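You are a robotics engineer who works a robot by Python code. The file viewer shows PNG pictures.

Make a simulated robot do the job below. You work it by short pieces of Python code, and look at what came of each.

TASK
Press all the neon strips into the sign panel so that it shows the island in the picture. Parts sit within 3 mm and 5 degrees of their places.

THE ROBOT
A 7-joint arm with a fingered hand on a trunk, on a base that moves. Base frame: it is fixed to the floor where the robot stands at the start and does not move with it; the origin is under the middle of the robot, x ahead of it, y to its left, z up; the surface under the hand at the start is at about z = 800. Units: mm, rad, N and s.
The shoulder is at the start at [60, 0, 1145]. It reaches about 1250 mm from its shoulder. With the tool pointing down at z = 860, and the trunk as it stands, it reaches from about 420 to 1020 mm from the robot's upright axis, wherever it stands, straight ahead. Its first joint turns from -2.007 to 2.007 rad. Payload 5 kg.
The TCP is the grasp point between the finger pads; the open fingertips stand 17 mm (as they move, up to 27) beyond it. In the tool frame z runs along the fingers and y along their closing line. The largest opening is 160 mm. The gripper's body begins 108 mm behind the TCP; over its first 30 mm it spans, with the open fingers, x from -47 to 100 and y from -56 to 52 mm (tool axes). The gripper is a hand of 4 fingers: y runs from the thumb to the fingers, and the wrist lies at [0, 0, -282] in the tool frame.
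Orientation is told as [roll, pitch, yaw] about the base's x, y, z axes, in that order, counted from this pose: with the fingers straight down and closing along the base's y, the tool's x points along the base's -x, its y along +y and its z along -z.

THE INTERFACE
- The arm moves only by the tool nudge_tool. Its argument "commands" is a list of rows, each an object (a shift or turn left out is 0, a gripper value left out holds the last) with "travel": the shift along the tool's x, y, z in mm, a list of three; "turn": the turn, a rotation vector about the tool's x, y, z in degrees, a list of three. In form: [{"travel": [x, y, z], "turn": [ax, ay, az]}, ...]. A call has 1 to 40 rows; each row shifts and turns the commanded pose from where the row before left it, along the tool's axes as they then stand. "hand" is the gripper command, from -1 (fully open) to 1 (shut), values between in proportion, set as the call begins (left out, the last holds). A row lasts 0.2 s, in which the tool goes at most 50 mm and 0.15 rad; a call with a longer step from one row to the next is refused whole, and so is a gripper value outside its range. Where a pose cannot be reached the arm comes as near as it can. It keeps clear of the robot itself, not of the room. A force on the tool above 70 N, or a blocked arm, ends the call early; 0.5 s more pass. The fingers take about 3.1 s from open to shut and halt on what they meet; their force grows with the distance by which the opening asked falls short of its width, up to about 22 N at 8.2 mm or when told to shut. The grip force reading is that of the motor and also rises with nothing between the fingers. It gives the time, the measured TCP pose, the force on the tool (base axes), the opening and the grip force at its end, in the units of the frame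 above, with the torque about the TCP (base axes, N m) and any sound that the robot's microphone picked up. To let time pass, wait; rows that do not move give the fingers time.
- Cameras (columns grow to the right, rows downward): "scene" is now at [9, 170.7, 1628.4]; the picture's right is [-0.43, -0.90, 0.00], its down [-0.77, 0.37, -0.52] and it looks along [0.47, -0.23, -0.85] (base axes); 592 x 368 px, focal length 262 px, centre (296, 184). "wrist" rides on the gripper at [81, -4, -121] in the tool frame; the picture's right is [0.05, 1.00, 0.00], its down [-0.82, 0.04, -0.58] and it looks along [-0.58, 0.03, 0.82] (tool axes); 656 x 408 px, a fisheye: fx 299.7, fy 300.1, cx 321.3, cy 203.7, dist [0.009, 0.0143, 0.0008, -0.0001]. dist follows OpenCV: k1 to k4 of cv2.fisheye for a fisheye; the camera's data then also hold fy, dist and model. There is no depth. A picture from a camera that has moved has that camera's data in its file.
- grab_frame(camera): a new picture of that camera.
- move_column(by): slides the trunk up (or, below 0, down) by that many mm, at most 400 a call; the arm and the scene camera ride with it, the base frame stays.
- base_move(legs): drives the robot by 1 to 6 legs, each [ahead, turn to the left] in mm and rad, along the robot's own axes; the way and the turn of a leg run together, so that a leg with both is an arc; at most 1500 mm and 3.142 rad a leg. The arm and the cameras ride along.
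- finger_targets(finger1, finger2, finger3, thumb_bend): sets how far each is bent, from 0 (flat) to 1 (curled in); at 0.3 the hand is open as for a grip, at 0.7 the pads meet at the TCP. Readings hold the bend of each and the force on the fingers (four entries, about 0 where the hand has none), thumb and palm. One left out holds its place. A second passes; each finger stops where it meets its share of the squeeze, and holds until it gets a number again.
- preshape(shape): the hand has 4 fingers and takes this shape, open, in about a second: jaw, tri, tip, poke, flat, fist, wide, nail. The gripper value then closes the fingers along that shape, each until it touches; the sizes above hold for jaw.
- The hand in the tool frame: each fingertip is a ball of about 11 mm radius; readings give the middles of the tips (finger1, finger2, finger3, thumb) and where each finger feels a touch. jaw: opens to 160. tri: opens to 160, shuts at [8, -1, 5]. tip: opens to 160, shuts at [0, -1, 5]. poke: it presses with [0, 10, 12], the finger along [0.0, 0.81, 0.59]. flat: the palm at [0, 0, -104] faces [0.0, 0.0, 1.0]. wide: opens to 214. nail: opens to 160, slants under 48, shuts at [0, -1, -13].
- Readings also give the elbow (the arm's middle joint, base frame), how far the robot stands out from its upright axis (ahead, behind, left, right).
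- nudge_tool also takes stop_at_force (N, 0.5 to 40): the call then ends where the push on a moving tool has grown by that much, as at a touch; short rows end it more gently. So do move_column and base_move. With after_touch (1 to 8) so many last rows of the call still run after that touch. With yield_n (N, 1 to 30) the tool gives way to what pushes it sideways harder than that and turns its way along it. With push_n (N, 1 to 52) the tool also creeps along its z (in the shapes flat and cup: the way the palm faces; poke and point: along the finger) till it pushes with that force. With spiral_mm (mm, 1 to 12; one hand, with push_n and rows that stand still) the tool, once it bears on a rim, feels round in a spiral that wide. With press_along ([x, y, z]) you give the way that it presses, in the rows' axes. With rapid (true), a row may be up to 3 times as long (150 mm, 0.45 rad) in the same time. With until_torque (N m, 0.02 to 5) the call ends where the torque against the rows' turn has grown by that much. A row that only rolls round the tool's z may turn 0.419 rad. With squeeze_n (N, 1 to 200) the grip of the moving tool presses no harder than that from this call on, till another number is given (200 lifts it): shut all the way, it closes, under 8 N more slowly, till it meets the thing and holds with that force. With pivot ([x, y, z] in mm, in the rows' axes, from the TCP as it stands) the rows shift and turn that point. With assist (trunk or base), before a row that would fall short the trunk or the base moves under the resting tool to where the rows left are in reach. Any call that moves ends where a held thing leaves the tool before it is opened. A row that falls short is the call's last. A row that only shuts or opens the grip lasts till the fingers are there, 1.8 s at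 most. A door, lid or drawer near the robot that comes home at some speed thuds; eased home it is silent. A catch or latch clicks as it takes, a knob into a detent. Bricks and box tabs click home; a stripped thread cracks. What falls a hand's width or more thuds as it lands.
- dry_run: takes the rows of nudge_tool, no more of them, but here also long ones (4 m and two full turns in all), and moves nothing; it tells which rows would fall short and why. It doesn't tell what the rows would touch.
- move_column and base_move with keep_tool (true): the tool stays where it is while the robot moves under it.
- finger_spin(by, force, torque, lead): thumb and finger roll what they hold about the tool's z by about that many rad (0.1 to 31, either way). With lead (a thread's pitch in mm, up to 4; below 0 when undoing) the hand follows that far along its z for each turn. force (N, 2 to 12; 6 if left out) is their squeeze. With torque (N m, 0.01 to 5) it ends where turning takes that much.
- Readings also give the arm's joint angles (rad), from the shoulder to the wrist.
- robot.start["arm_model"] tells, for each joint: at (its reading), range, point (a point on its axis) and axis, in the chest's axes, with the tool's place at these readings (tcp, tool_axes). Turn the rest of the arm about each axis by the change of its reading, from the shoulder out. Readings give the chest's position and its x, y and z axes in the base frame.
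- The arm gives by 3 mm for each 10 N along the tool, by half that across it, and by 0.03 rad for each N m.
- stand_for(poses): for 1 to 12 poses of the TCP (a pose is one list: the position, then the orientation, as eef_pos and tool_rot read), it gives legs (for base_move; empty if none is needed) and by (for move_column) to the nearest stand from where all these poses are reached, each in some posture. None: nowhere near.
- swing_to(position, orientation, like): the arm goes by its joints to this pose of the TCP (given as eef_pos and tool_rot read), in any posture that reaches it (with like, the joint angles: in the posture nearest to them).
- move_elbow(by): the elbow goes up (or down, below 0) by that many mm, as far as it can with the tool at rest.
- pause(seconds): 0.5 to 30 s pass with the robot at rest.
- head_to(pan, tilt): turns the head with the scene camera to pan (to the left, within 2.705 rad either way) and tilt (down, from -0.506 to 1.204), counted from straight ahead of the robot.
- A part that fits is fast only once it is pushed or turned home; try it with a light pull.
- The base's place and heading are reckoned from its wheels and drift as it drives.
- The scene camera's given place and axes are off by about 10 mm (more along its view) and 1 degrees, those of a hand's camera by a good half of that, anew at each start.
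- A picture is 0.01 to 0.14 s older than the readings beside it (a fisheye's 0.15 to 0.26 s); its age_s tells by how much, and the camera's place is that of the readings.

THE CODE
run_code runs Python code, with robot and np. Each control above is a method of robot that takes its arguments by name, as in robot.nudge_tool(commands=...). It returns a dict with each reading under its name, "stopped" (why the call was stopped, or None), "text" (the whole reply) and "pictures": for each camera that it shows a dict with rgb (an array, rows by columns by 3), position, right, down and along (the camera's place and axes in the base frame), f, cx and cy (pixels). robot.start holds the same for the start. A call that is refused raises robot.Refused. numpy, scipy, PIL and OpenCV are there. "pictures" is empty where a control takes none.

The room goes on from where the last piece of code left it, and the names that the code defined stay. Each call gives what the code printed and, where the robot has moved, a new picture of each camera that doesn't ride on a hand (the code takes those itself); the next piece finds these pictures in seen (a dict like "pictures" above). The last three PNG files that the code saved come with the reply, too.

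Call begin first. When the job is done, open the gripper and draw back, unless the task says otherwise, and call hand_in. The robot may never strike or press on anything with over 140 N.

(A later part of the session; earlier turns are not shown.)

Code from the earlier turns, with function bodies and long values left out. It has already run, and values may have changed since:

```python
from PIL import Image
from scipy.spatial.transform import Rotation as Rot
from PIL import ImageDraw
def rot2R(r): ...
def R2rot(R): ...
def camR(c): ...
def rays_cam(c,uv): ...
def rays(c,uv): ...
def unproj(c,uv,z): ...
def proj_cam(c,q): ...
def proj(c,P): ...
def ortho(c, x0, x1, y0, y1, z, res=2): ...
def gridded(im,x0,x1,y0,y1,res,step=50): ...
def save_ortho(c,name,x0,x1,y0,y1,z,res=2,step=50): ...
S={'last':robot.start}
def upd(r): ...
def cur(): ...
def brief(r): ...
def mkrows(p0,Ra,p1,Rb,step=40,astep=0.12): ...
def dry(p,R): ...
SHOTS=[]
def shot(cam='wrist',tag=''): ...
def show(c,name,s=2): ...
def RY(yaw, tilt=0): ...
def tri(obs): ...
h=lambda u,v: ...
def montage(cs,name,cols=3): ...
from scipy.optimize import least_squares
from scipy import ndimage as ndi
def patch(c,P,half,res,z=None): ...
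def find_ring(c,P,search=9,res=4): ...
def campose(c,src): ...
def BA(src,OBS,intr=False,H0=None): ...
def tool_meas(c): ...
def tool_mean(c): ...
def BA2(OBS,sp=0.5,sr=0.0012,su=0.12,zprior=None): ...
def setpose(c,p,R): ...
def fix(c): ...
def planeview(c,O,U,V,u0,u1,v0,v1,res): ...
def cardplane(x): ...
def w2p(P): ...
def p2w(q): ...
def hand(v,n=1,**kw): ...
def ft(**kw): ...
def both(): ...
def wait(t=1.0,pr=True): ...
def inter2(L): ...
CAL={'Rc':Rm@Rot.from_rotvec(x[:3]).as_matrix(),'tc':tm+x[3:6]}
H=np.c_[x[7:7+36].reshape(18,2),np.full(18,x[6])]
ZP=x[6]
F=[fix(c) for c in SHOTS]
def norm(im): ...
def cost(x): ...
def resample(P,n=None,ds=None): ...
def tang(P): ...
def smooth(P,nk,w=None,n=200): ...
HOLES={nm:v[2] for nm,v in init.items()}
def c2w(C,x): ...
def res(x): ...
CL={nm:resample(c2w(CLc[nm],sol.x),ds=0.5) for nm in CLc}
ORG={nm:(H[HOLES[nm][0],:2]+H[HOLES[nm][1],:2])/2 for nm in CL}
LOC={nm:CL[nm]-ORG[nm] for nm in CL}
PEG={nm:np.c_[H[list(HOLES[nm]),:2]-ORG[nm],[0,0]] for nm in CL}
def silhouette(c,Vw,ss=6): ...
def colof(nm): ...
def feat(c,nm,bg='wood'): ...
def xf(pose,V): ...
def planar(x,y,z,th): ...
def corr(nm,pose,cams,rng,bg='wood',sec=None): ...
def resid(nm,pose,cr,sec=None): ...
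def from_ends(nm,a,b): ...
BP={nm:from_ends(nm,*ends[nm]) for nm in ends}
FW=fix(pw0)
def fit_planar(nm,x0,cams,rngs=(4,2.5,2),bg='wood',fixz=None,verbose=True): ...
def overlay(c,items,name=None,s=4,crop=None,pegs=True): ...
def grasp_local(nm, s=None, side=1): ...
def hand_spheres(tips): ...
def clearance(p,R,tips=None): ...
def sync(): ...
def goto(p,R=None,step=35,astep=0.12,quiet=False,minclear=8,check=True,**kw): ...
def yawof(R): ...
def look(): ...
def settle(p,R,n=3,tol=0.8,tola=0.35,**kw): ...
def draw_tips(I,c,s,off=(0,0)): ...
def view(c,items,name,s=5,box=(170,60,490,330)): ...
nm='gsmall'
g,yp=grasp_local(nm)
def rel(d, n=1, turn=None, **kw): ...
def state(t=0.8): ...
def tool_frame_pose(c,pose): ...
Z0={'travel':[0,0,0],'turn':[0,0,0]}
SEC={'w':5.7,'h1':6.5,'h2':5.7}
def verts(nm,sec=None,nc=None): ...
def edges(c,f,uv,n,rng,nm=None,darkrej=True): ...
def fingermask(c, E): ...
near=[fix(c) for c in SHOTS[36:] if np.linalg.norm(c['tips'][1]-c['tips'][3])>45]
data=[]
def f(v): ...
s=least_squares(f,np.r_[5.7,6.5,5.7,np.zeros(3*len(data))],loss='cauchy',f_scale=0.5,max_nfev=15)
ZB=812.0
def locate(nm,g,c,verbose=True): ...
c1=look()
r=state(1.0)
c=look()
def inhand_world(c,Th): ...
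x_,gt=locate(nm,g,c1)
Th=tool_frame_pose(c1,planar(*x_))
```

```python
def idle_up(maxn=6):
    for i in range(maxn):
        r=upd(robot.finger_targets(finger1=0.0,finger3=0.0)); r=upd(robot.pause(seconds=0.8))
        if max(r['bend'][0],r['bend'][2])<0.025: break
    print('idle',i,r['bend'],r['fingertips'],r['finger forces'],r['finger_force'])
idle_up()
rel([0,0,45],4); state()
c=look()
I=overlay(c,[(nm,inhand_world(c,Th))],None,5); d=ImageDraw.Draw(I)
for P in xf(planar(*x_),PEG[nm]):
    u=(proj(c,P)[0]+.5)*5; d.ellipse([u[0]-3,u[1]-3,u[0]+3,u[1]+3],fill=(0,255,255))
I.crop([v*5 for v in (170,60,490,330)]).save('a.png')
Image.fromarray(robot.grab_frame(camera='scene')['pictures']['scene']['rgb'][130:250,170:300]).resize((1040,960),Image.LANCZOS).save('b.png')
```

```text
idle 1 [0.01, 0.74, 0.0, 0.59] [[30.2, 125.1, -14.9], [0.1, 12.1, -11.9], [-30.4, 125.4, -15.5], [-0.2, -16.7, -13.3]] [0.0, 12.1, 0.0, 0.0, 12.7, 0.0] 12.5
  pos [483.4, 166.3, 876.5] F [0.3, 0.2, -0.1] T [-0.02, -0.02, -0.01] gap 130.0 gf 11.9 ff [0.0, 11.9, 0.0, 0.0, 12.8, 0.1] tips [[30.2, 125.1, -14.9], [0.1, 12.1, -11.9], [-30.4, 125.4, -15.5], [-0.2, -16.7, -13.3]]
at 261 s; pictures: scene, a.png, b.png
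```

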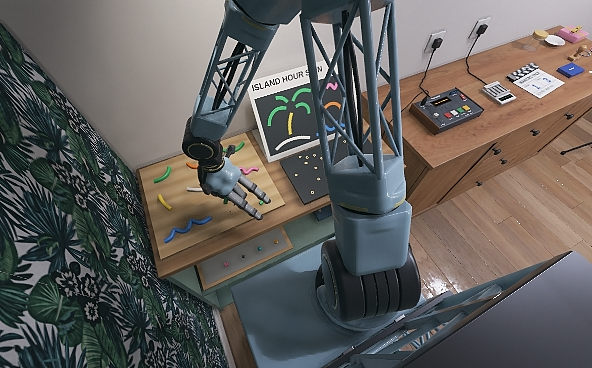

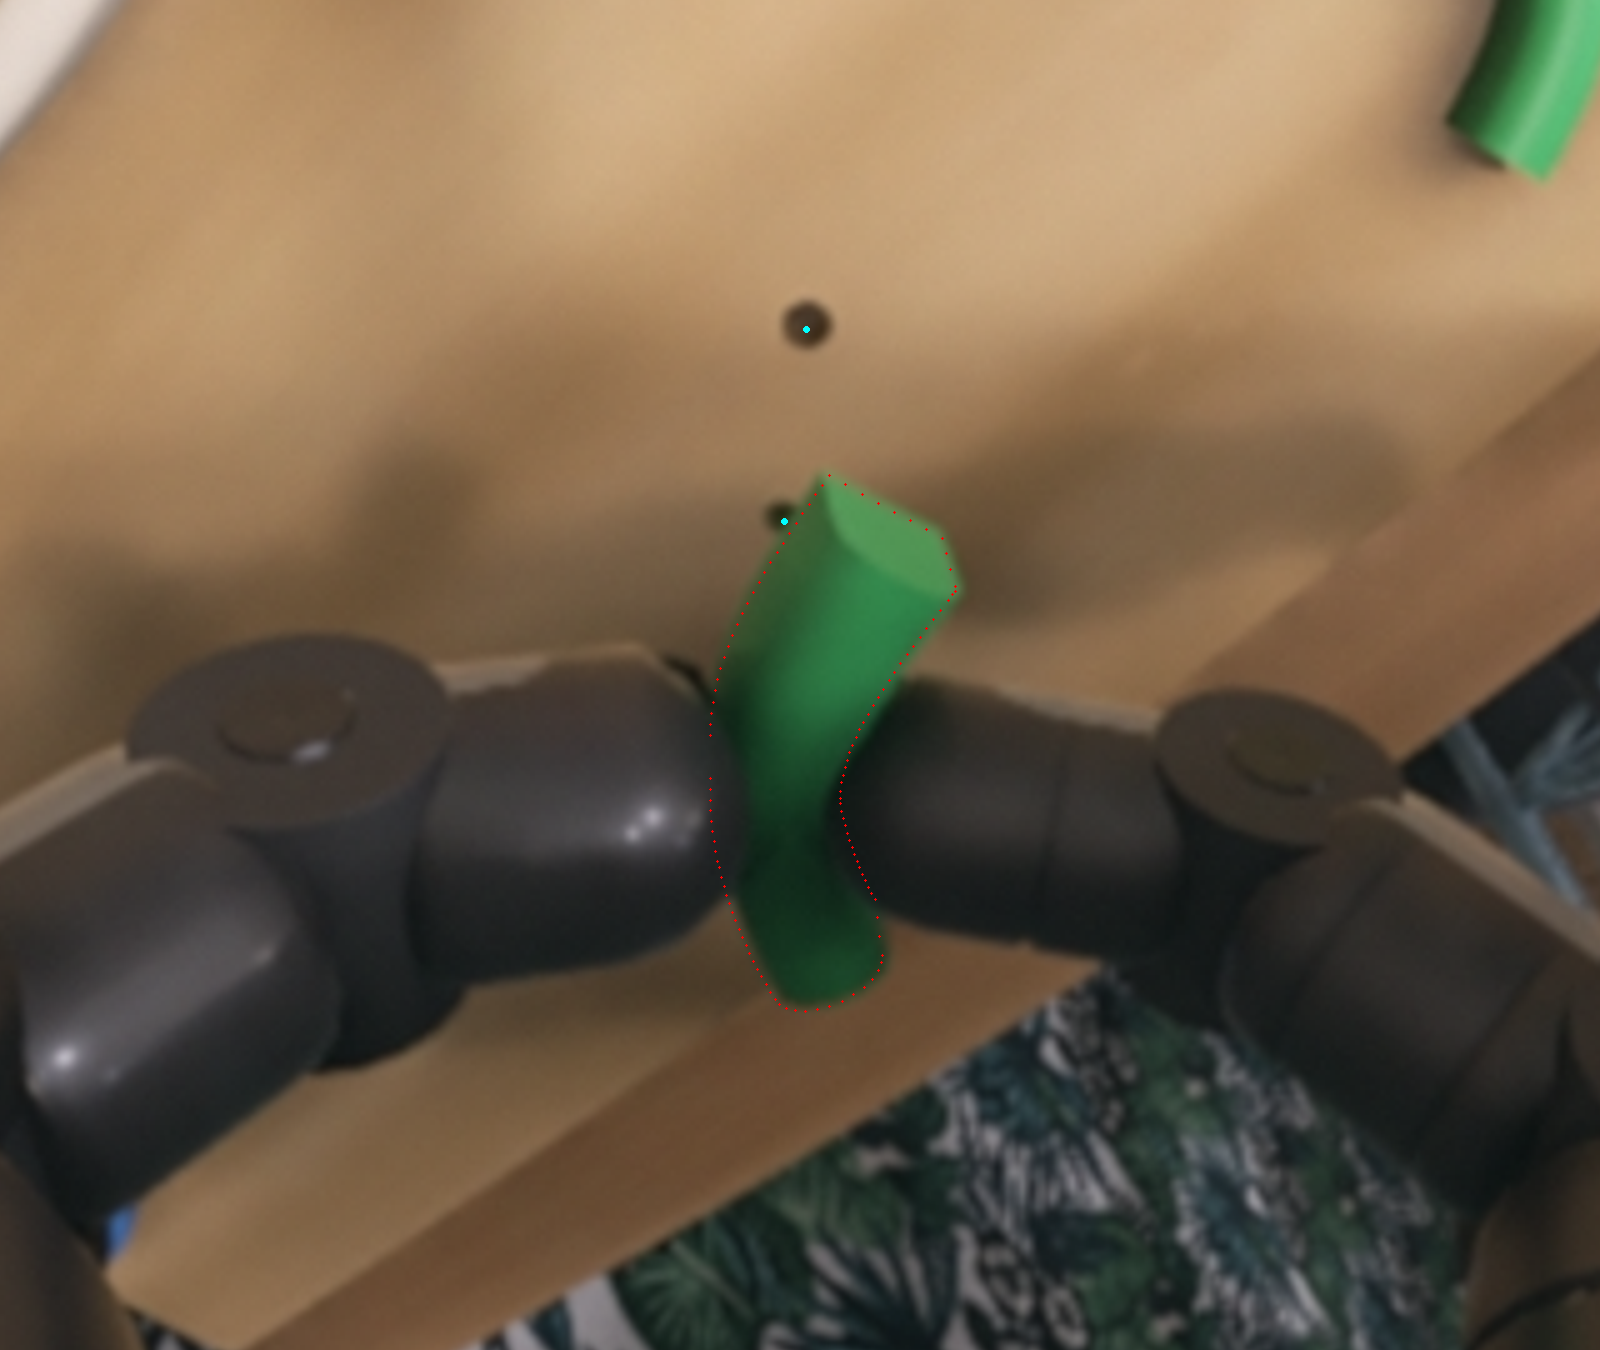

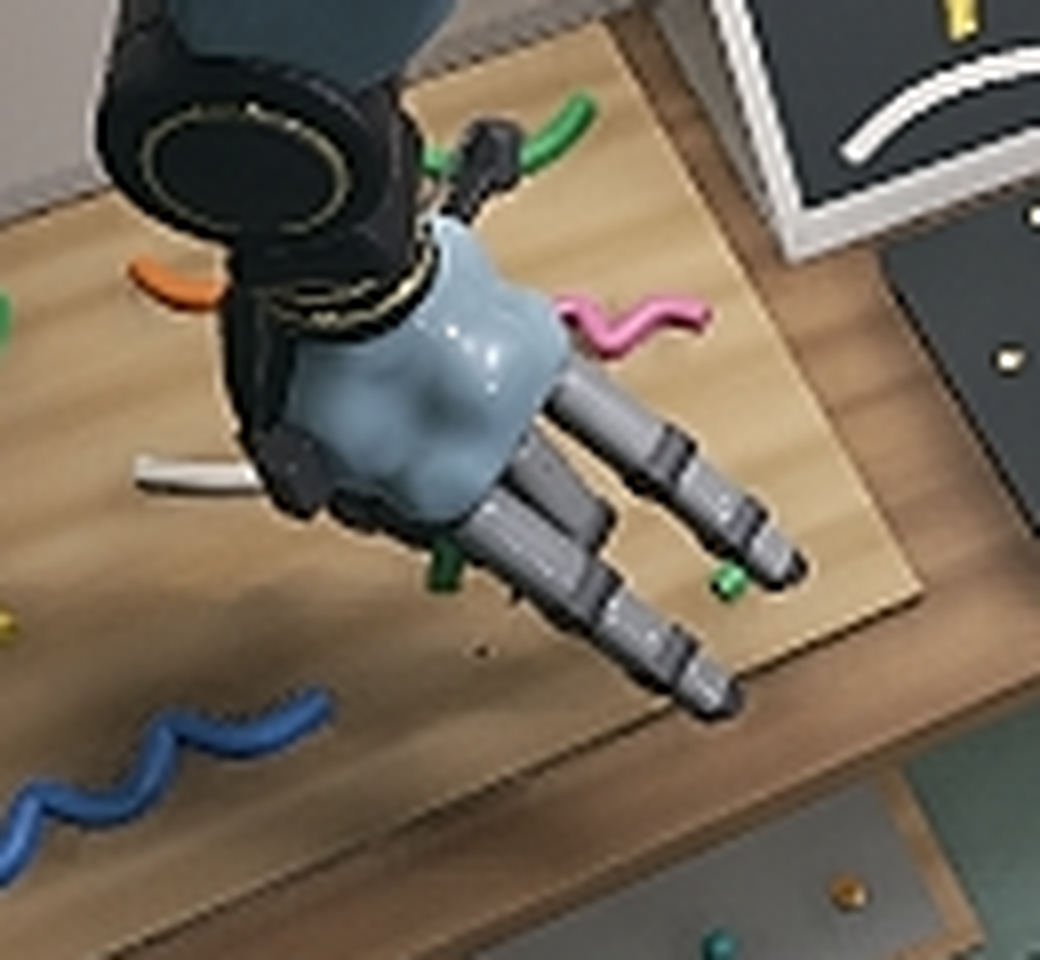

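```python
def panel_loc(c,verbose=True):
    p0,Ra=c['p'],c['R']; cc=c
    for it in range(2):
        obs=[]
        for j,P in enumerate(H):
            if j in COVERED: continue
            v=cc['position']-P
            if v[2]/np.linalg.norm(v)<0.45: continue
            f=find_ring(cc,P,search=5 if it==0 else 2)
            if f and f[1]>0.86:
                ring=proj(cc,P+6.5*np.array([[1,0,0],[-1,0,0],[0,1,0],[0,-1,0]]))
                if not fingermask(cc,ring).any(): obs.append((j,f[0]))
        if len(obs)==0: print('no rings'); return c
        P=H[[o[0] for o in obs]]; uv=np.array([o[1] for o in obs])
        def mk(x): return setpose(c,p0+x[:3]*0.55,Rot.from_rotvec(x[3:]*0.0008).as_matrix()@Ra)
        s=least_squares(lambda x:np.r_[(proj(mk(x),P)-uv).ravel()/0.12,x],np.zeros(6),loss='soft_l1',f_scale=2.5)
        cc=mk(s.x)
    if verbose: print('  rings',[o[0] for o in obs],'rms %.2f'%(np.sqrt(np.mean(s.fun[:-6]**2))*0.12),'corr',s.x[:3]*0.55,np.degrees(s.x[3:]*0.0008))
    return cc
COVERED=set()
def inhand_fit(nm,c,Th,g,bg,sig=(1.5,1.5,0.6,0.012,0.012,0.04),rngs=(4,2.5,2),verbose=True):
    # refine the strip's pose in the tool frame; turns are about the grasp point
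    piv=Th[0]@np.r_[g,8]+Th[1]; sig=np.array(sig); x=np.zeros(6)
    def mk(x):
        dR=Rot.from_rotvec(x[3:]*sig[3:]).as_matrix(); return dR@Th[0],dR@(Th[1]-piv)+piv+x[:3]*sig[:3]
    for rng in rngs:
        cr=corr(nm,inhand_world(c,mk(x)),[c],rng,bg)
        if not cr: print('strip not found'); return Th
        s=least_squares(lambda x:np.r_[resid(nm,inhand_world(c,mk(x)),cr)/1.0,x],x,loss='soft_l1',f_scale=0.7); x=s.x
    if verbose: print('  in hand: n',len(cr[0][1]),'mad %.2f'%np.median(np.abs(s.fun[:-6])),'shift',x[:3]*sig[:3],'turn',np.degrees(x[3:]*sig[3:]))
    return mk(x)
def tool_for(nm,Th,height):
    R=Th[0].T; return np.r_[ORG[nm],ZP+height]-R@Th[1],R
def peg_err(nm,c,Th,L=0):
    W=xf(inhand_world(c,Th),PEG[nm]-[0,0,L]); return W-H[list(HOLES[nm])]
Th2=inhand_fit(nm,c,Th,g,'wood')
p,R=tool_for(nm,Th,20); print(p,yawof(R),np.degrees(R2rot(R)))
goto([490,100,900],RY(110)); goto([520,-100,900],RY(60)); goto(p+[0,0,25],R)
c=panel_loc(look()); Th2=inhand_fit(nm,c,Th,g,'panel'); print(peg_err(nm,c,Th)); print(clearance(p-[0,0,20],R))
show(c,'b.png'); view(c,[(nm,inhand_world(c,Th))],'a.png')
```

```text
in hand: n 63 mad 0.27 shift [ 1.09  0.04 -1.39] turn [ 0.62  2.63 -0.77]
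[ 563.73 -152.53  842.64] 60.66387705900245 [ 1.19  0.25 60.67]
t 262.6 pos [491.9, 99.6, 900.8] rot [0.004, 0.0, 1.917] F [-0.2, 0.3, -0.4] T [-0.04, 0.0, -0.01] gap 130.0 gf 12.3 stop None {}
t 264.7 pos [521.6, -96.3, 900.4] rot [0.004, 0.0, 1.044] F [-0.3, 0.5, -0.2] T [-0.03, -0.01, 0.04] gap 130.0 gf 12.2 stop None {}
t 265.8 pos [562.1, -154.0, 867.3] rot [0.021, 0.0, 1.055] F [-0.9, 0.2, 0.1] T [-0.03, -0.01, 0.03] gap 130.0 gf 12.2 stop None {}
  rings [3, 4, 8, 10, 11, 12, 13] rms 0.08 corr [-0.16 -1.2  -0.35] [-0.01 -0.03  0.  ]
  in hand: n 63 mad 0.38 shift [ 1.7  -0.02 -2.18] turn [ 0.88  2.63 -1.34]
[[-1.79 -1.5  43.84]
 [-1.71 -1.56 43.93]]
{'left': np.float64(510.70039781075764), 'back': np.float64(162.5635935775806), 'card': np.float64(9.669974795057303)}
at 266 s; pictures: scene, b.png, a.png
```

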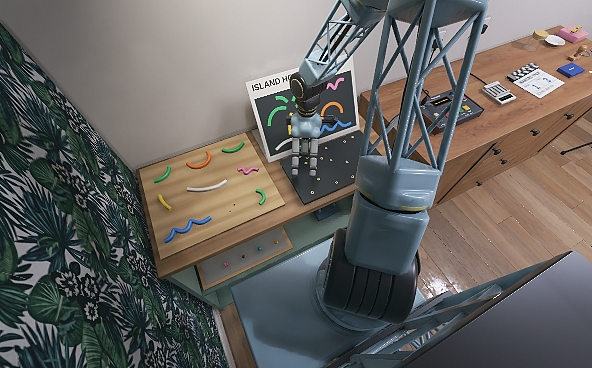

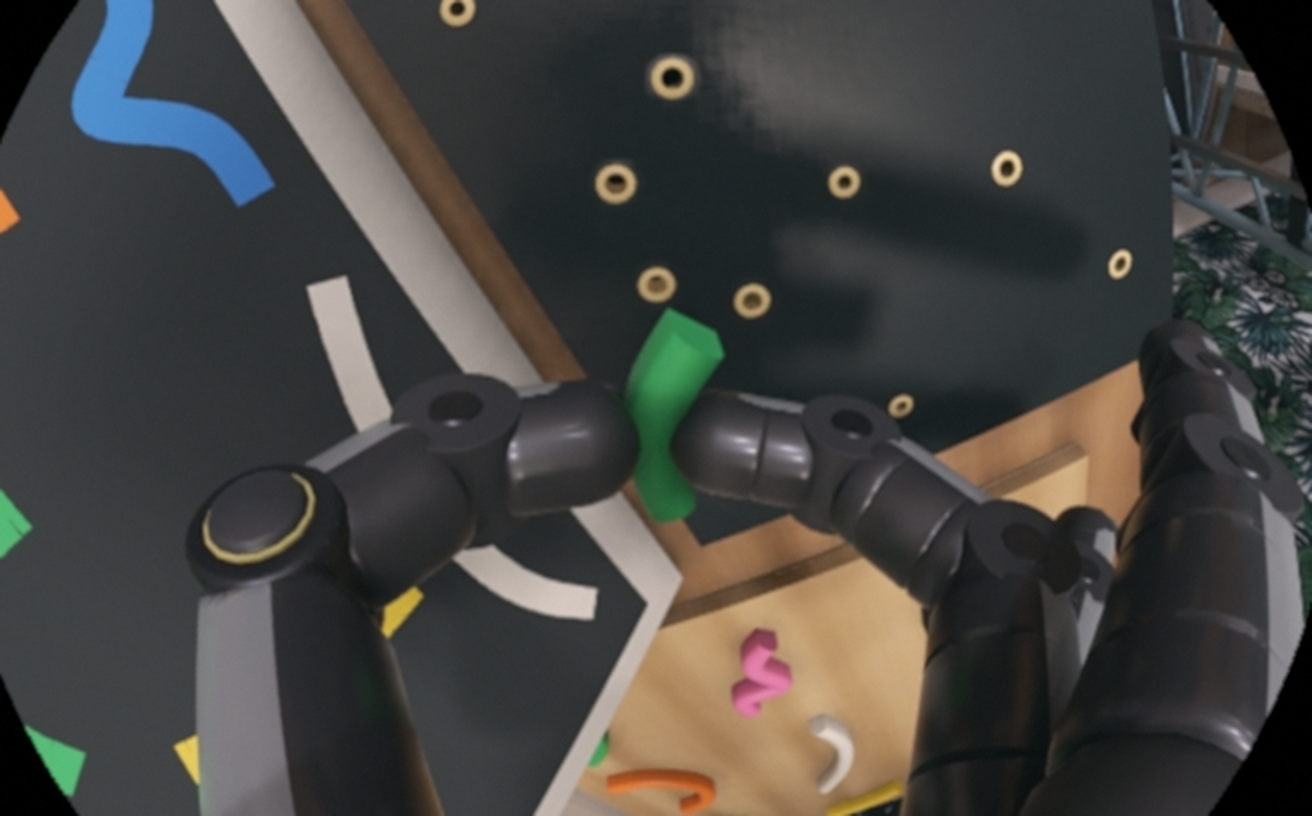

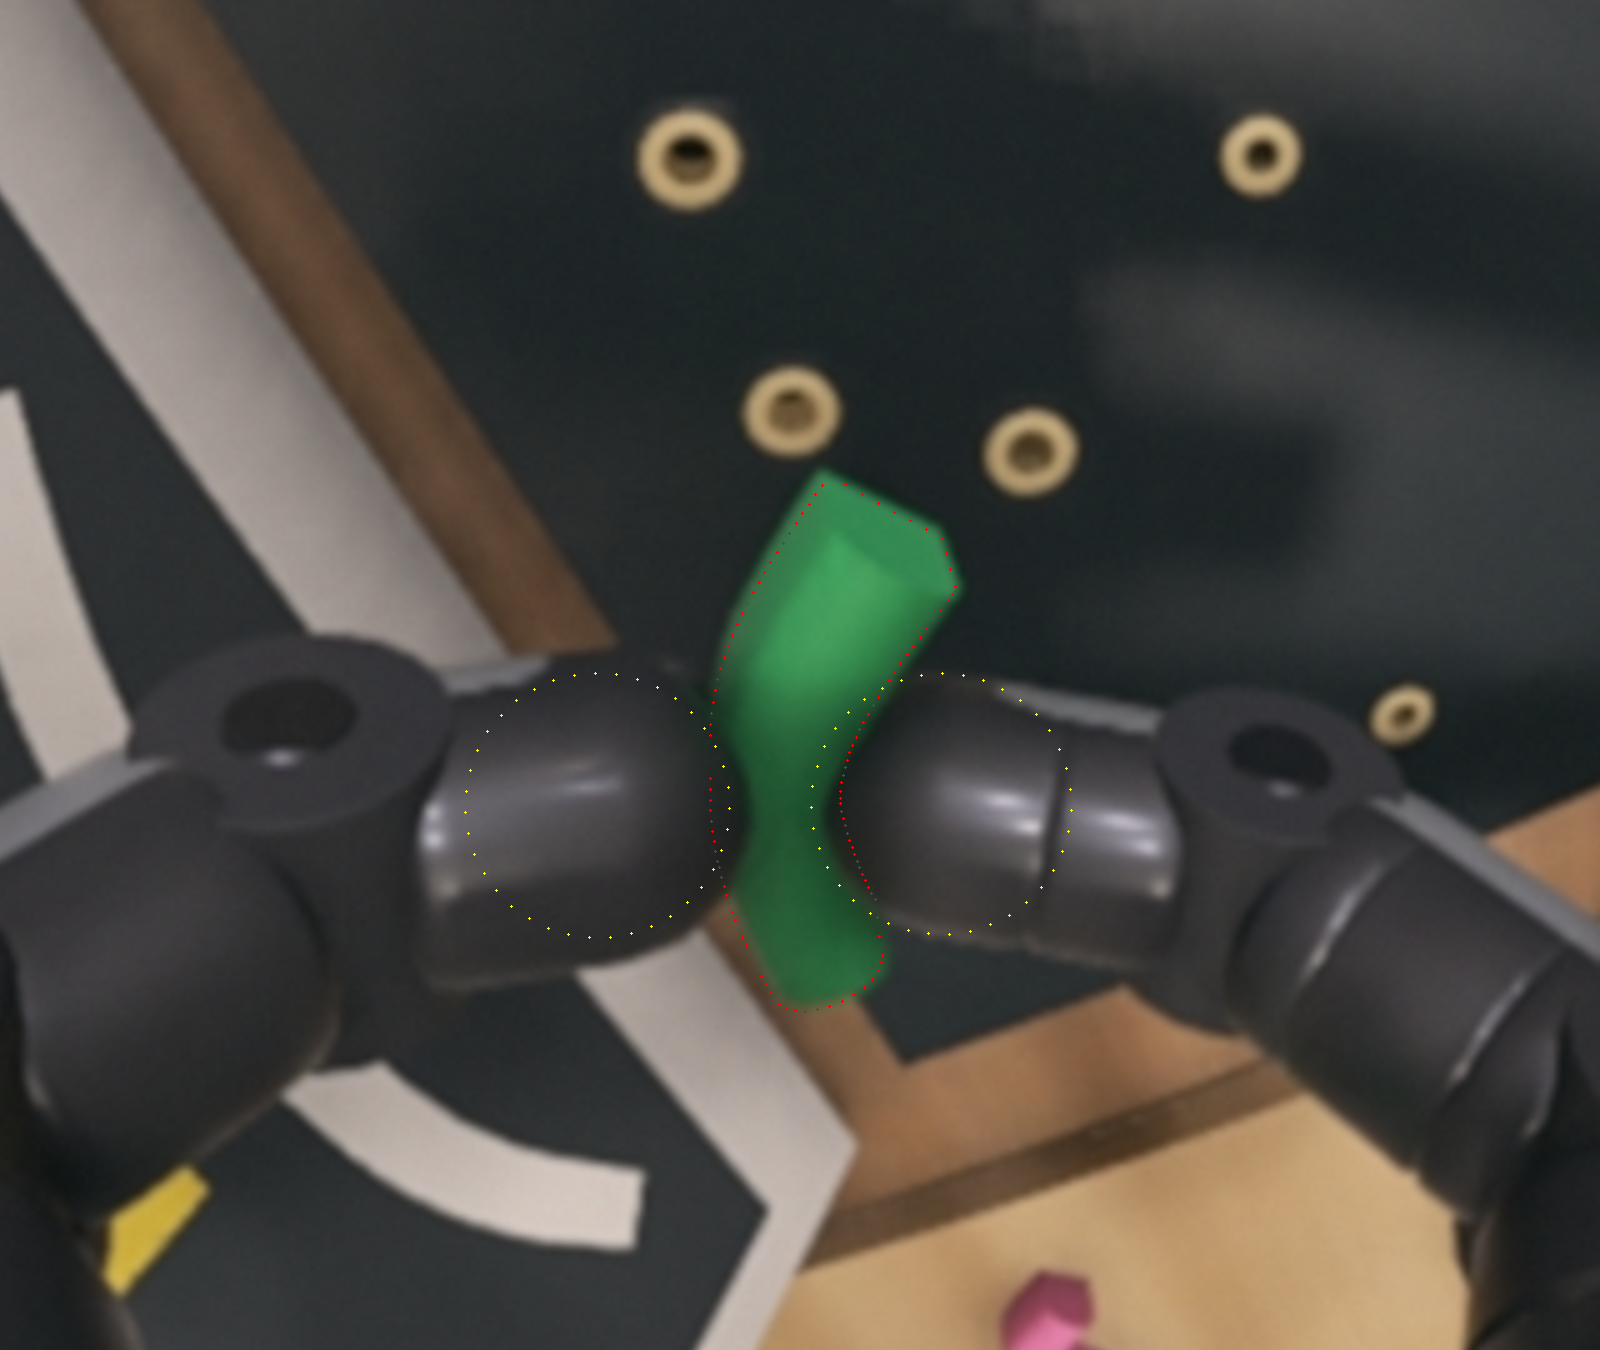

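```python
EXT=0.25
for k_ in LOC:
    C=CL[k_]-ORG[k_]; T=tang(C); LOC[k_]=resample(np.vstack([C[0]-T[0]*EXT,C,C[-1]+T[-1]*EXT]),n=len(C))
SEC['w']=5.7
def inhand_fit(nm,c,Th,g,bg,sig=(1.5,1.5,0.15,0.003,0.003,0.04),rngs=(4,2.5,2),verbose=True):
    piv=Th[0]@np.r_[g,8]+Th[1]; sig=np.array(sig); x=np.zeros(7)
    def mk(x):
        dR=Rot.from_rotvec(x[3:6]*sig[3:]).as_matrix(); return dR@Th[0],dR@(Th[1]-piv)+piv+x[:3]*sig[:3]
    for rng in rngs:
        cr=corr(nm,inhand_world(c,mk(x)),[c],rng,bg)
        if not cr: print('strip not found'); return Th
        s=least_squares(lambda x:np.r_[(resid(nm,inhand_world(c,mk(x)),cr)+x[6]*0.4)/1.0,x],x,loss='soft_l1',f_scale=0.7); x=s.x
    if verbose: print('  in hand: n',len(cr[0][1]),'mad %.2f'%np.median(np.abs(s.fun[:-7])),'shift',x[:3]*sig[:3],'turn',np.degrees(x[3:6]*sig[3:]),'grow %.2f'%(x[6]*0.4))
    return mk(x)
Th1=inhand_fit(nm,c1,Th,g,'wood'); Th2=inhand_fit(nm,c,Th,g,'panel'); Th=Th2
def vlook(verbose=False):
    c=panel_loc(look(),verbose); S['cmd']=(c['p'].copy(),c['R'].copy()); S['c']=c; return c
def servo(nm,Th,height,n=6,tol=0.35,gain=1.0):
    p,R=tool_for(nm,Th,height)
    for i in range(n):
        c=vlook(); e=peg_err(nm,c,Th,8); ea=np.degrees(Rot.from_matrix(c['R']@R.T).as_rotvec())
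        print('  servo',i,'peg err',e[:,:2].ravel(),'h %.1f'%(e[:,2].mean()+8),'ang',ea)
        if (np.linalg.norm(e[:,:2],axis=1).max()<tol and abs(e[:,2].mean()+8-height)<1.5) or i==n-1: break
        goto(p,R,quiet=True,minclear=4)
    return c
c=servo(nm,Th,14,n=7)
```

```text
in hand: n 60 mad 0.31 shift [-0.28  0.11  0.03] turn [ 0.02  0.11 -0.44] grow 0.22
  in hand: n 64 mad 0.41 shift [0.39 0.14 0.05] turn [ 0.04  0.25 -1.33] grow 0.15
  servo 0 peg err [-1.9  -1.9  -2.34 -1.63] h 44.0 ang [-0.12 -0.12  1.1 ]
  servo 1 peg err [1.07 0.59 0.98 0.65] h 14.3 ang [-0.    0.1   0.24]
  servo 2 peg err [-0.18  0.09 -0.28  0.15] h 15.2 ang [0.03 0.07 0.24]
at 269 s; pictures: scene
```

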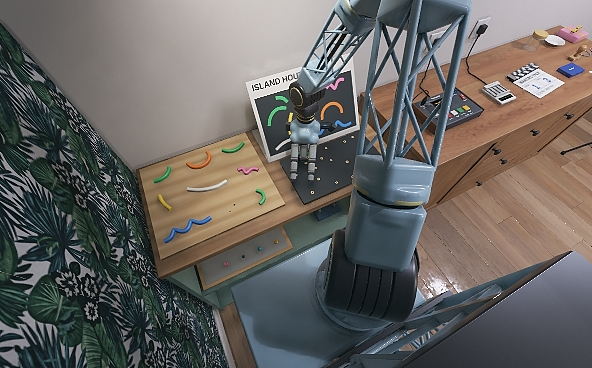

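```python
def report(nm,Th,img='a.png'):
    c=vlook(); e=peg_err(nm,c,Th,8); print('  peg err',e[:,:2].ravel(),'h',e[:,2]+8); view(c,[(nm,inhand_world(c,Th))],img); return c
r=rel([0,0,-15],20,stop_at_force=2.5); print(r['stopped'],[l for l in r['text'].split('\n') if 'sound' in l or 'heard' in l or 'click' in l]); r=state(); print(r.get('touch'))
c=report(nm,Th)
```

```text
stopped in row 14: the force on the tool changed by as much as was asked; the commanded pose now lies on the row's line, as far along as the tool got []
  pos [565.3, -150.7, 829.6] F [-0.5, 0.0, -0.6] T [0.03, 0.0, 0.02] gap 130.0 gf 12.4 ff [0.1, 11.9, 0.1, 0.1, 12.5, 0.1] tips [[30.2, 125.1, -14.9], [0.1, 12.1, -11.9], [-30.4, 125.4, -15.5], [-0.2, -16.7, -13.3]]
[None, [2.4, 4.7, -6.5], None, [1.1, -8.7, -9.1]]
  peg err [0.21 1.08 0.11 1.13] h [7.53 7.53]
at 274 s; pictures: scene, a.png
```

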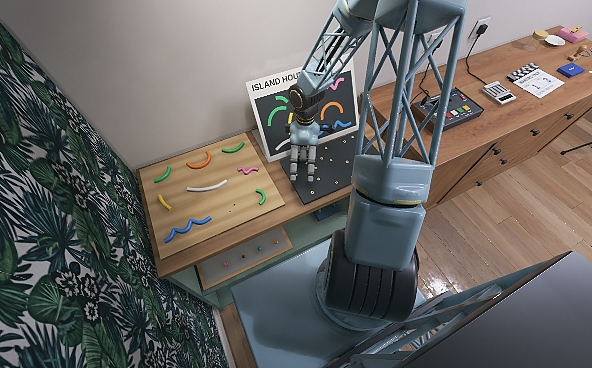

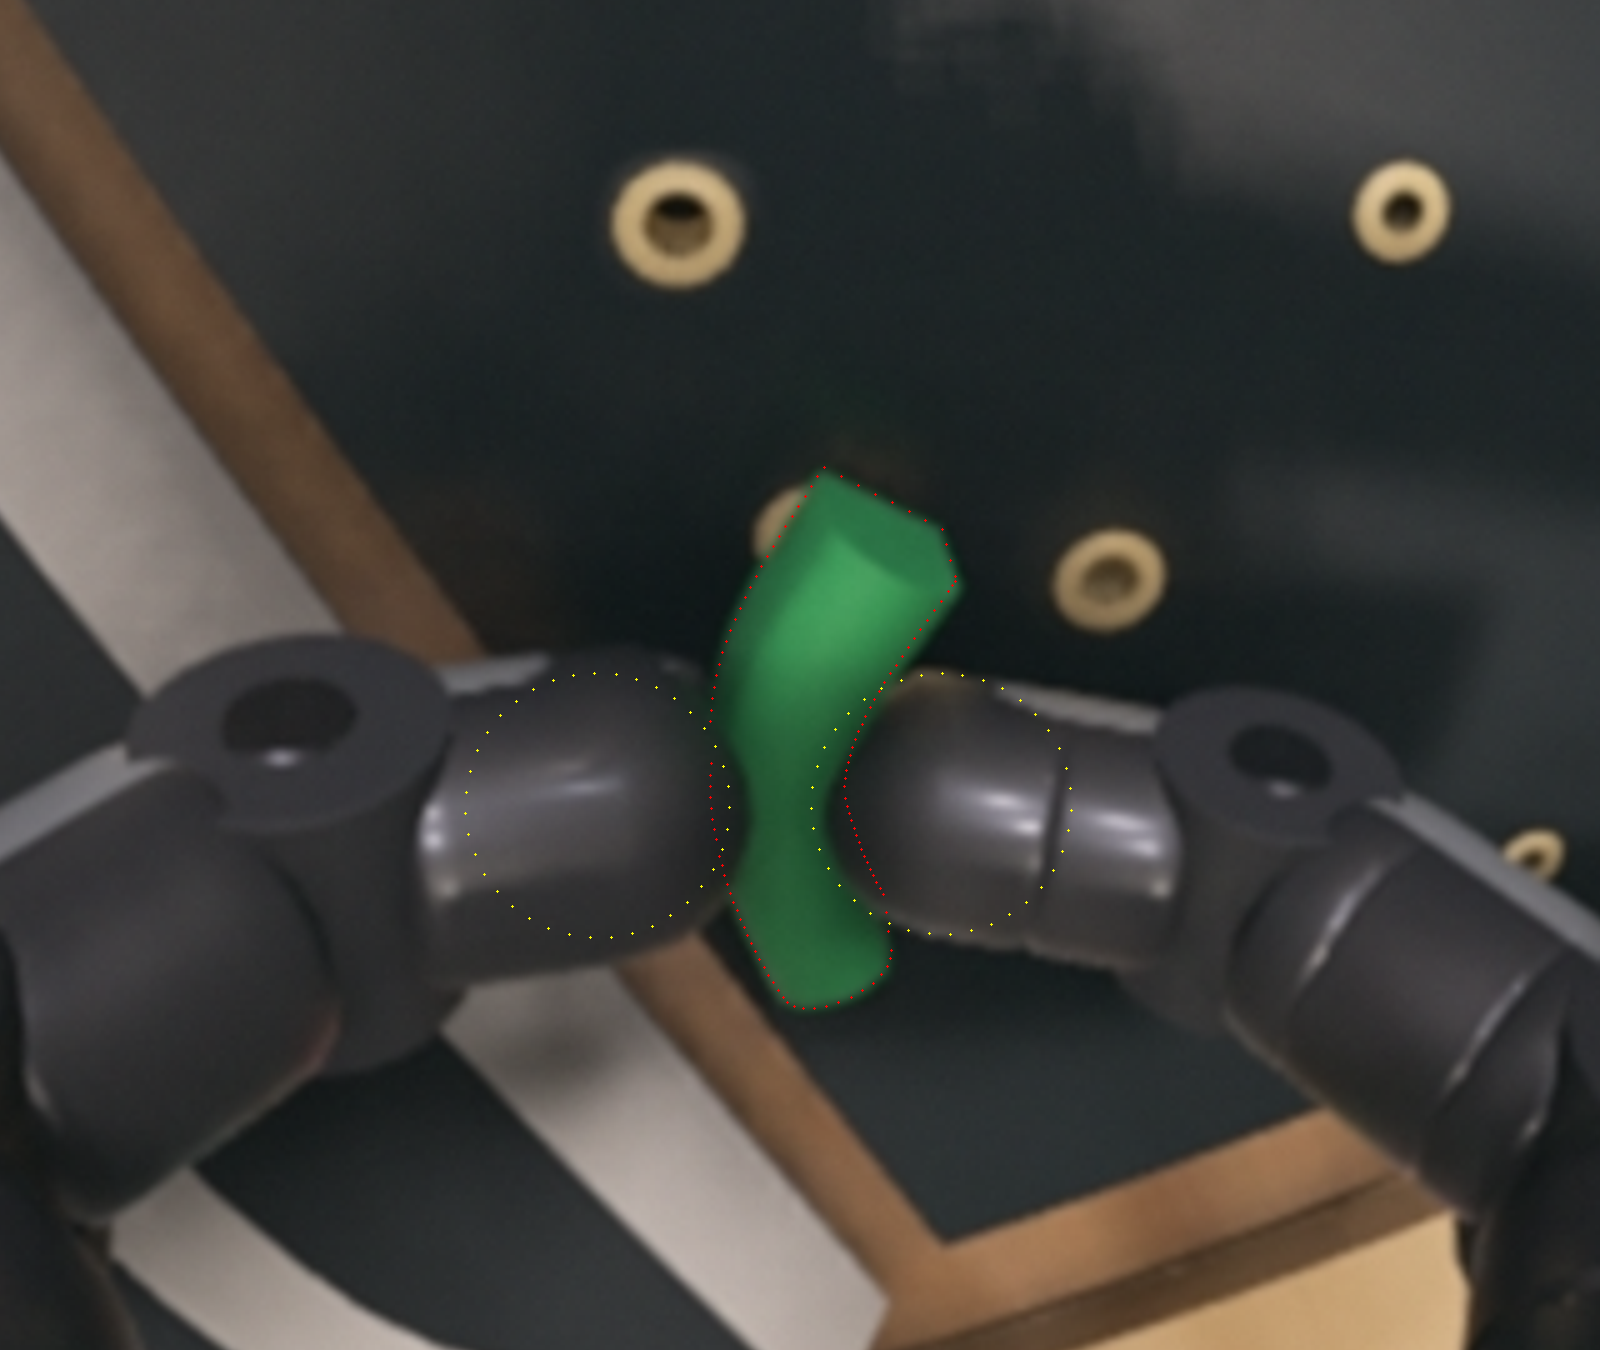

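```python
e=peg_err(nm,c,Th,8).mean(0)
r=rel([-e[0],-e[1],0.3],1); state(0.6); c=report(nm,Th)
r=upd(robot.nudge_tool(commands=[Z0]*10,push_n=4)); print(r['text'])
c=report(nm,Th)
```

```text
pos [563.3, -152.0, 830.5] F [-0.1, 0.6, -0.5] T [0.0, -0.01, -0.01] gap 130.0 gf 11.8 ff [0.1, 11.8, 0.0, 0.1, 12.5, 0.0] tips [[30.2, 125.1, -14.9], [0.1, 12.1, -11.9], [-30.4, 125.4, -15.5], [-0.2, -16.7, -13.3]]
  peg err [-0.96  0.58 -1.07  0.64] h [8.15 8.14]
clock: 277.3
eef_pos: [564.1, -152.2, 822.8]
tool_rot: [0.025, 0.001, 1.041]
contact_force: [1.7, -1.7, 2.8]
mean force: [0.64, -0.47, 1.03]
torque: [0.05, 0.06, 0.0]
finger_gap: 130.3
finger_force: 13.9
shape: fingers
bend: [0.01, 0.74, 0.0, 0.59]
finger forces: [0.0, 12.8, 0.0, 0.0, 15.5, 0.1]
fingertips: [[30.2, 125.1, -14.9], [0.1, 12.1, -11.9], [-30.4, 125.4, -15.5], [-0.2, -16.7, -13.3]]
touch: [-, [2.2, 4.3, -4.8], -, [0.5, -8.1, -10.4]]
joint angles: [0.653, 0.682, 0.424, 2.149, -0.62, 0.456, -2.349]
elbow: [343.5, -198.0, 1506.5]
joints allow a turn about the tool's z of: [6.283, -1.047]
trunk travel left (down, up): [-500.0, 490.0]
robot x, y, heading: [-0.7, 2.5, -0.002]
stands out: [646.0, 310.0, 350.0, 350.0]
chest position: [1.4, -0.0, 1144.4]
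chest axes: [[1.0, 0.0, -0.0001], [0.0, 1.0, 0.0001], [0.0001, -0.0001, 1.0]]
head pan, tilt: [-0.443, 1.019]
heard: snap
  peg err [-0.34  0.08 -0.44  0.15] h [0.45 0.46]
at 278 s; pictures: scene, a.png
```

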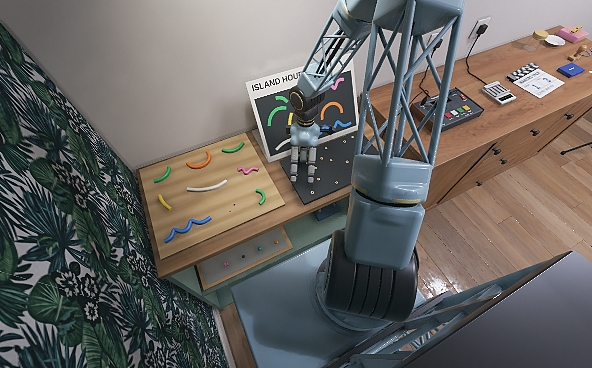

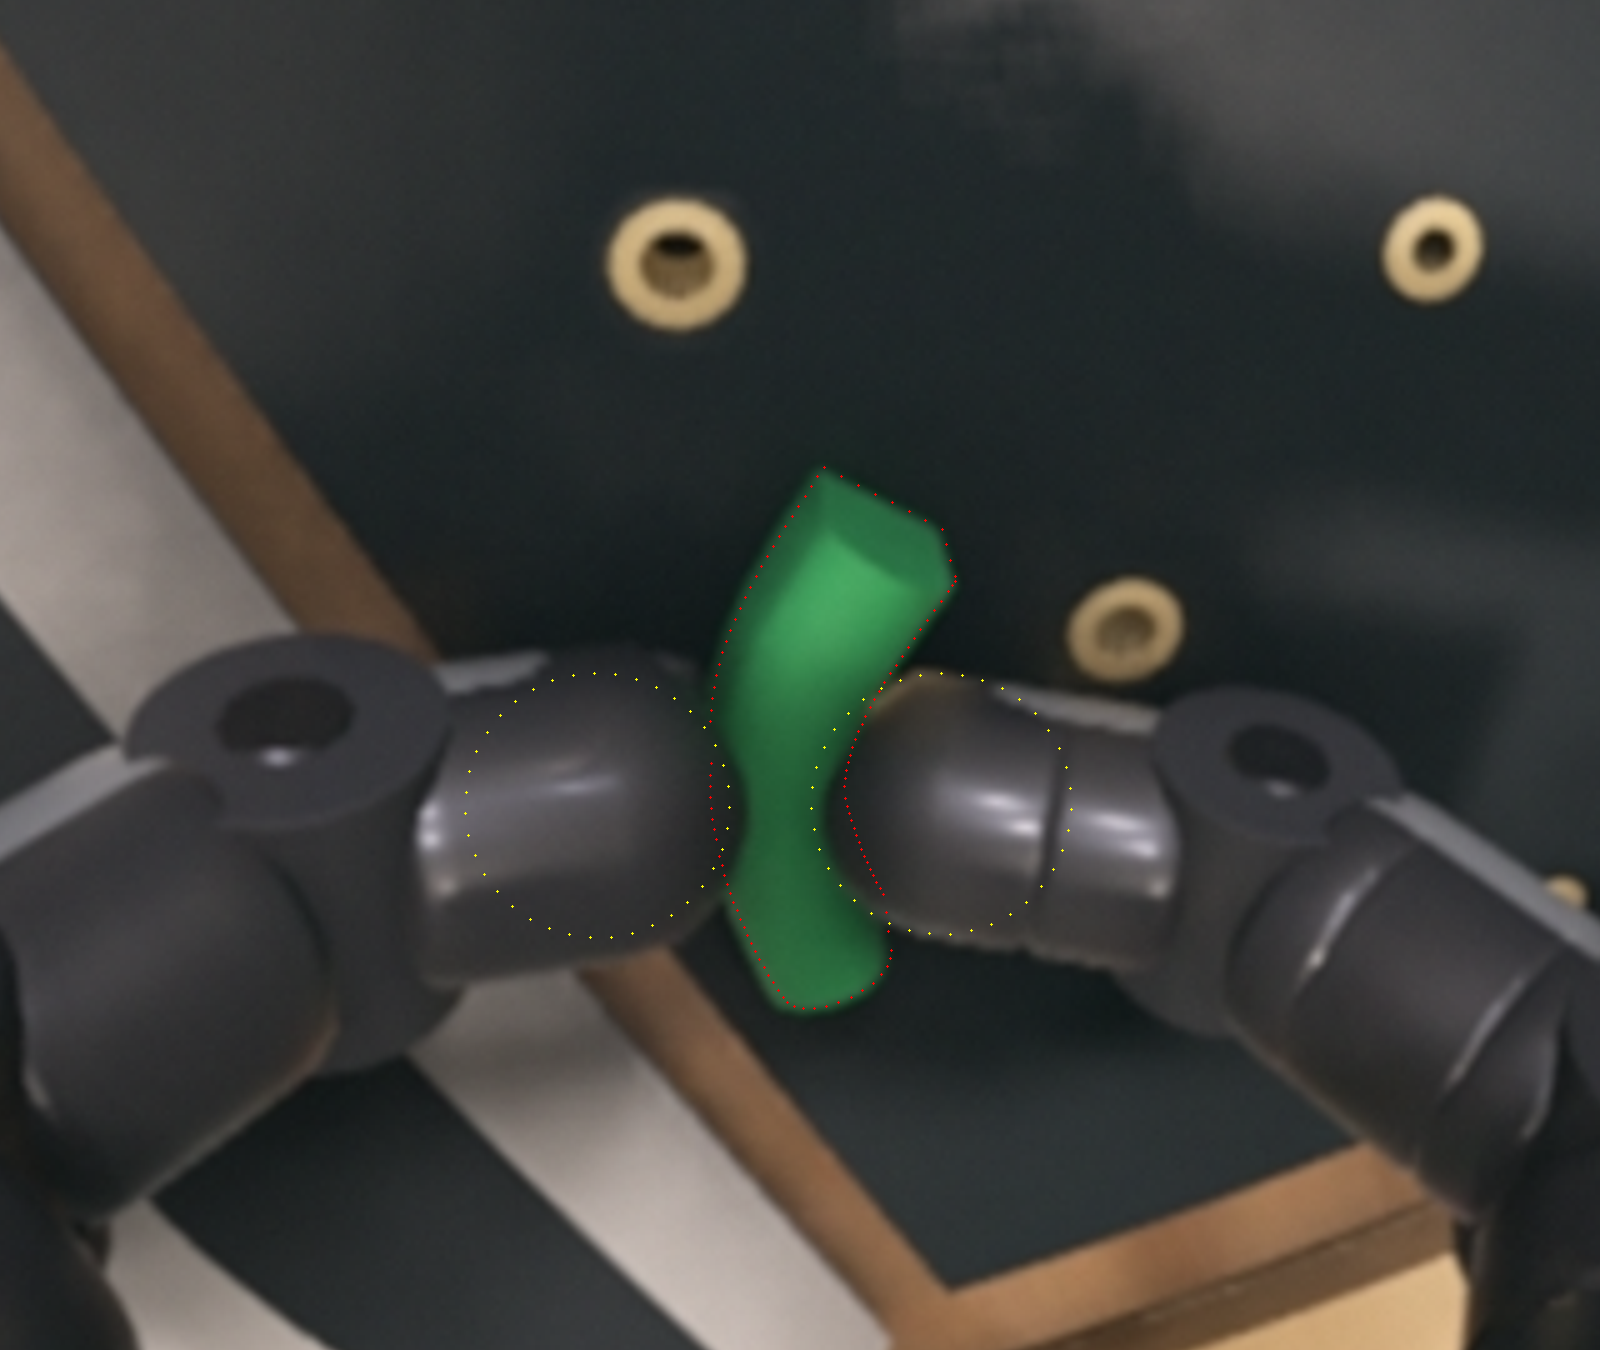

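```python
def heard(r): return [l for l in r['text'].split('\n') if l.startswith('heard')]
r=upd(robot.nudge_tool(commands=[Z0]*8,push_n=10)); print(heard(r)); r=state(); print(r.get('touch'))
c=report(nm,Th)
for i in range(4):
    r=rel([0,0,1.0],2); print(heard(r)); r=state(); print(r.get('touch'))
    if r['contact_force'][2]<-1.8: break
c=report(nm,Th)
```

```text
[]
  pos [563.1, -151.6, 823.0] F [1.9, -0.4, 8.2] T [0.03, 0.01, -0.01] gap 131.5 gf 16.7 ff [0.0, 14.7, 0.1, 0.0, 18.5, 0.0] tips [[30.5, 126.8, -16.3], [0.1, 11.5, -13.8], [-30.4, 125.4, -15.5], [-0.2, -16.7, -13.3]]
[None, [2.2, 3.6, -4.4], None, [0.7, -9.0, -10.1]]
  peg err [-0.67  0.28 -0.78  0.34] h [-0.3  -0.31]
[]
  pos [563.2, -151.7, 823.2] F [-2.0, 0.4, 7.5] T [0.01, 0.05, -0.04] gap 131.5 gf 15.5 ff [0.1, 15.1, 0.0, 0.0, 16.0, 0.0] tips [[30.5, 126.8, -16.3], [0.1, 11.5, -13.8], [-30.4, 125.4, -15.5], [-0.2, -16.7, -13.3]]
[None, [1.4, 4.3, -4.7], None, [1.0, -9.0, -10.2]]
[]
  pos [563.2, -151.7, 823.2] F [-1.0, 0.0, 6.8] T [0.03, 0.03, 0.02] gap 131.5 gf 14.9 ff [0.0, 14.6, 0.0, 0.0, 15.3, 0.1] tips [[30.5, 126.8, -16.3], [0.1, 11.5, -13.8], [-30.4, 125.4, -15.5], [-0.2, -16.7, -13.3]]
[None, [2.1, 4.2, -5.4], None, [0.5, -8.9, -9.7]]
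[]
  pos [563.1, -151.6, 823.4] F [2.8, -1.1, 3.6] T [0.0, 0.05, 0.0] gap 131.5 gf 13.8 ff [0.0, 12.4, 0.1, 0.0, 15.7, 0.0] tips [[30.5, 126.8, -16.3], [0.1, 11.5, -13.8], [-30.4, 125.4, -15.5], [-0.2, -16.7, -13.3]]
[None, [1.7, 3.7, -6.3], None, [1.4, -8.1, -9.7]]
[]
  pos [564.1, -152.5, 823.2] F [-0.2, -0.5, 1.1] T [0.03, 0.03, 0.0] gap 131.5 gf 12.7 ff [0.0, 12.1, 0.0, 0.1, 12.7, 0.0] tips [[30.5, 126.8, -16.3], [0.2, 11.5, -11.9], [-30.4, 125.4, -15.5], [-0.2, -16.7, -13.3]]
[None, [1.9, 3.9, -5.4], None, [0.8, -8.2, -10.7]]
  peg err [-0.64  0.27 -0.74  0.34] h [0.34 0.34]
at 287 s; pictures: scene, a.png
```

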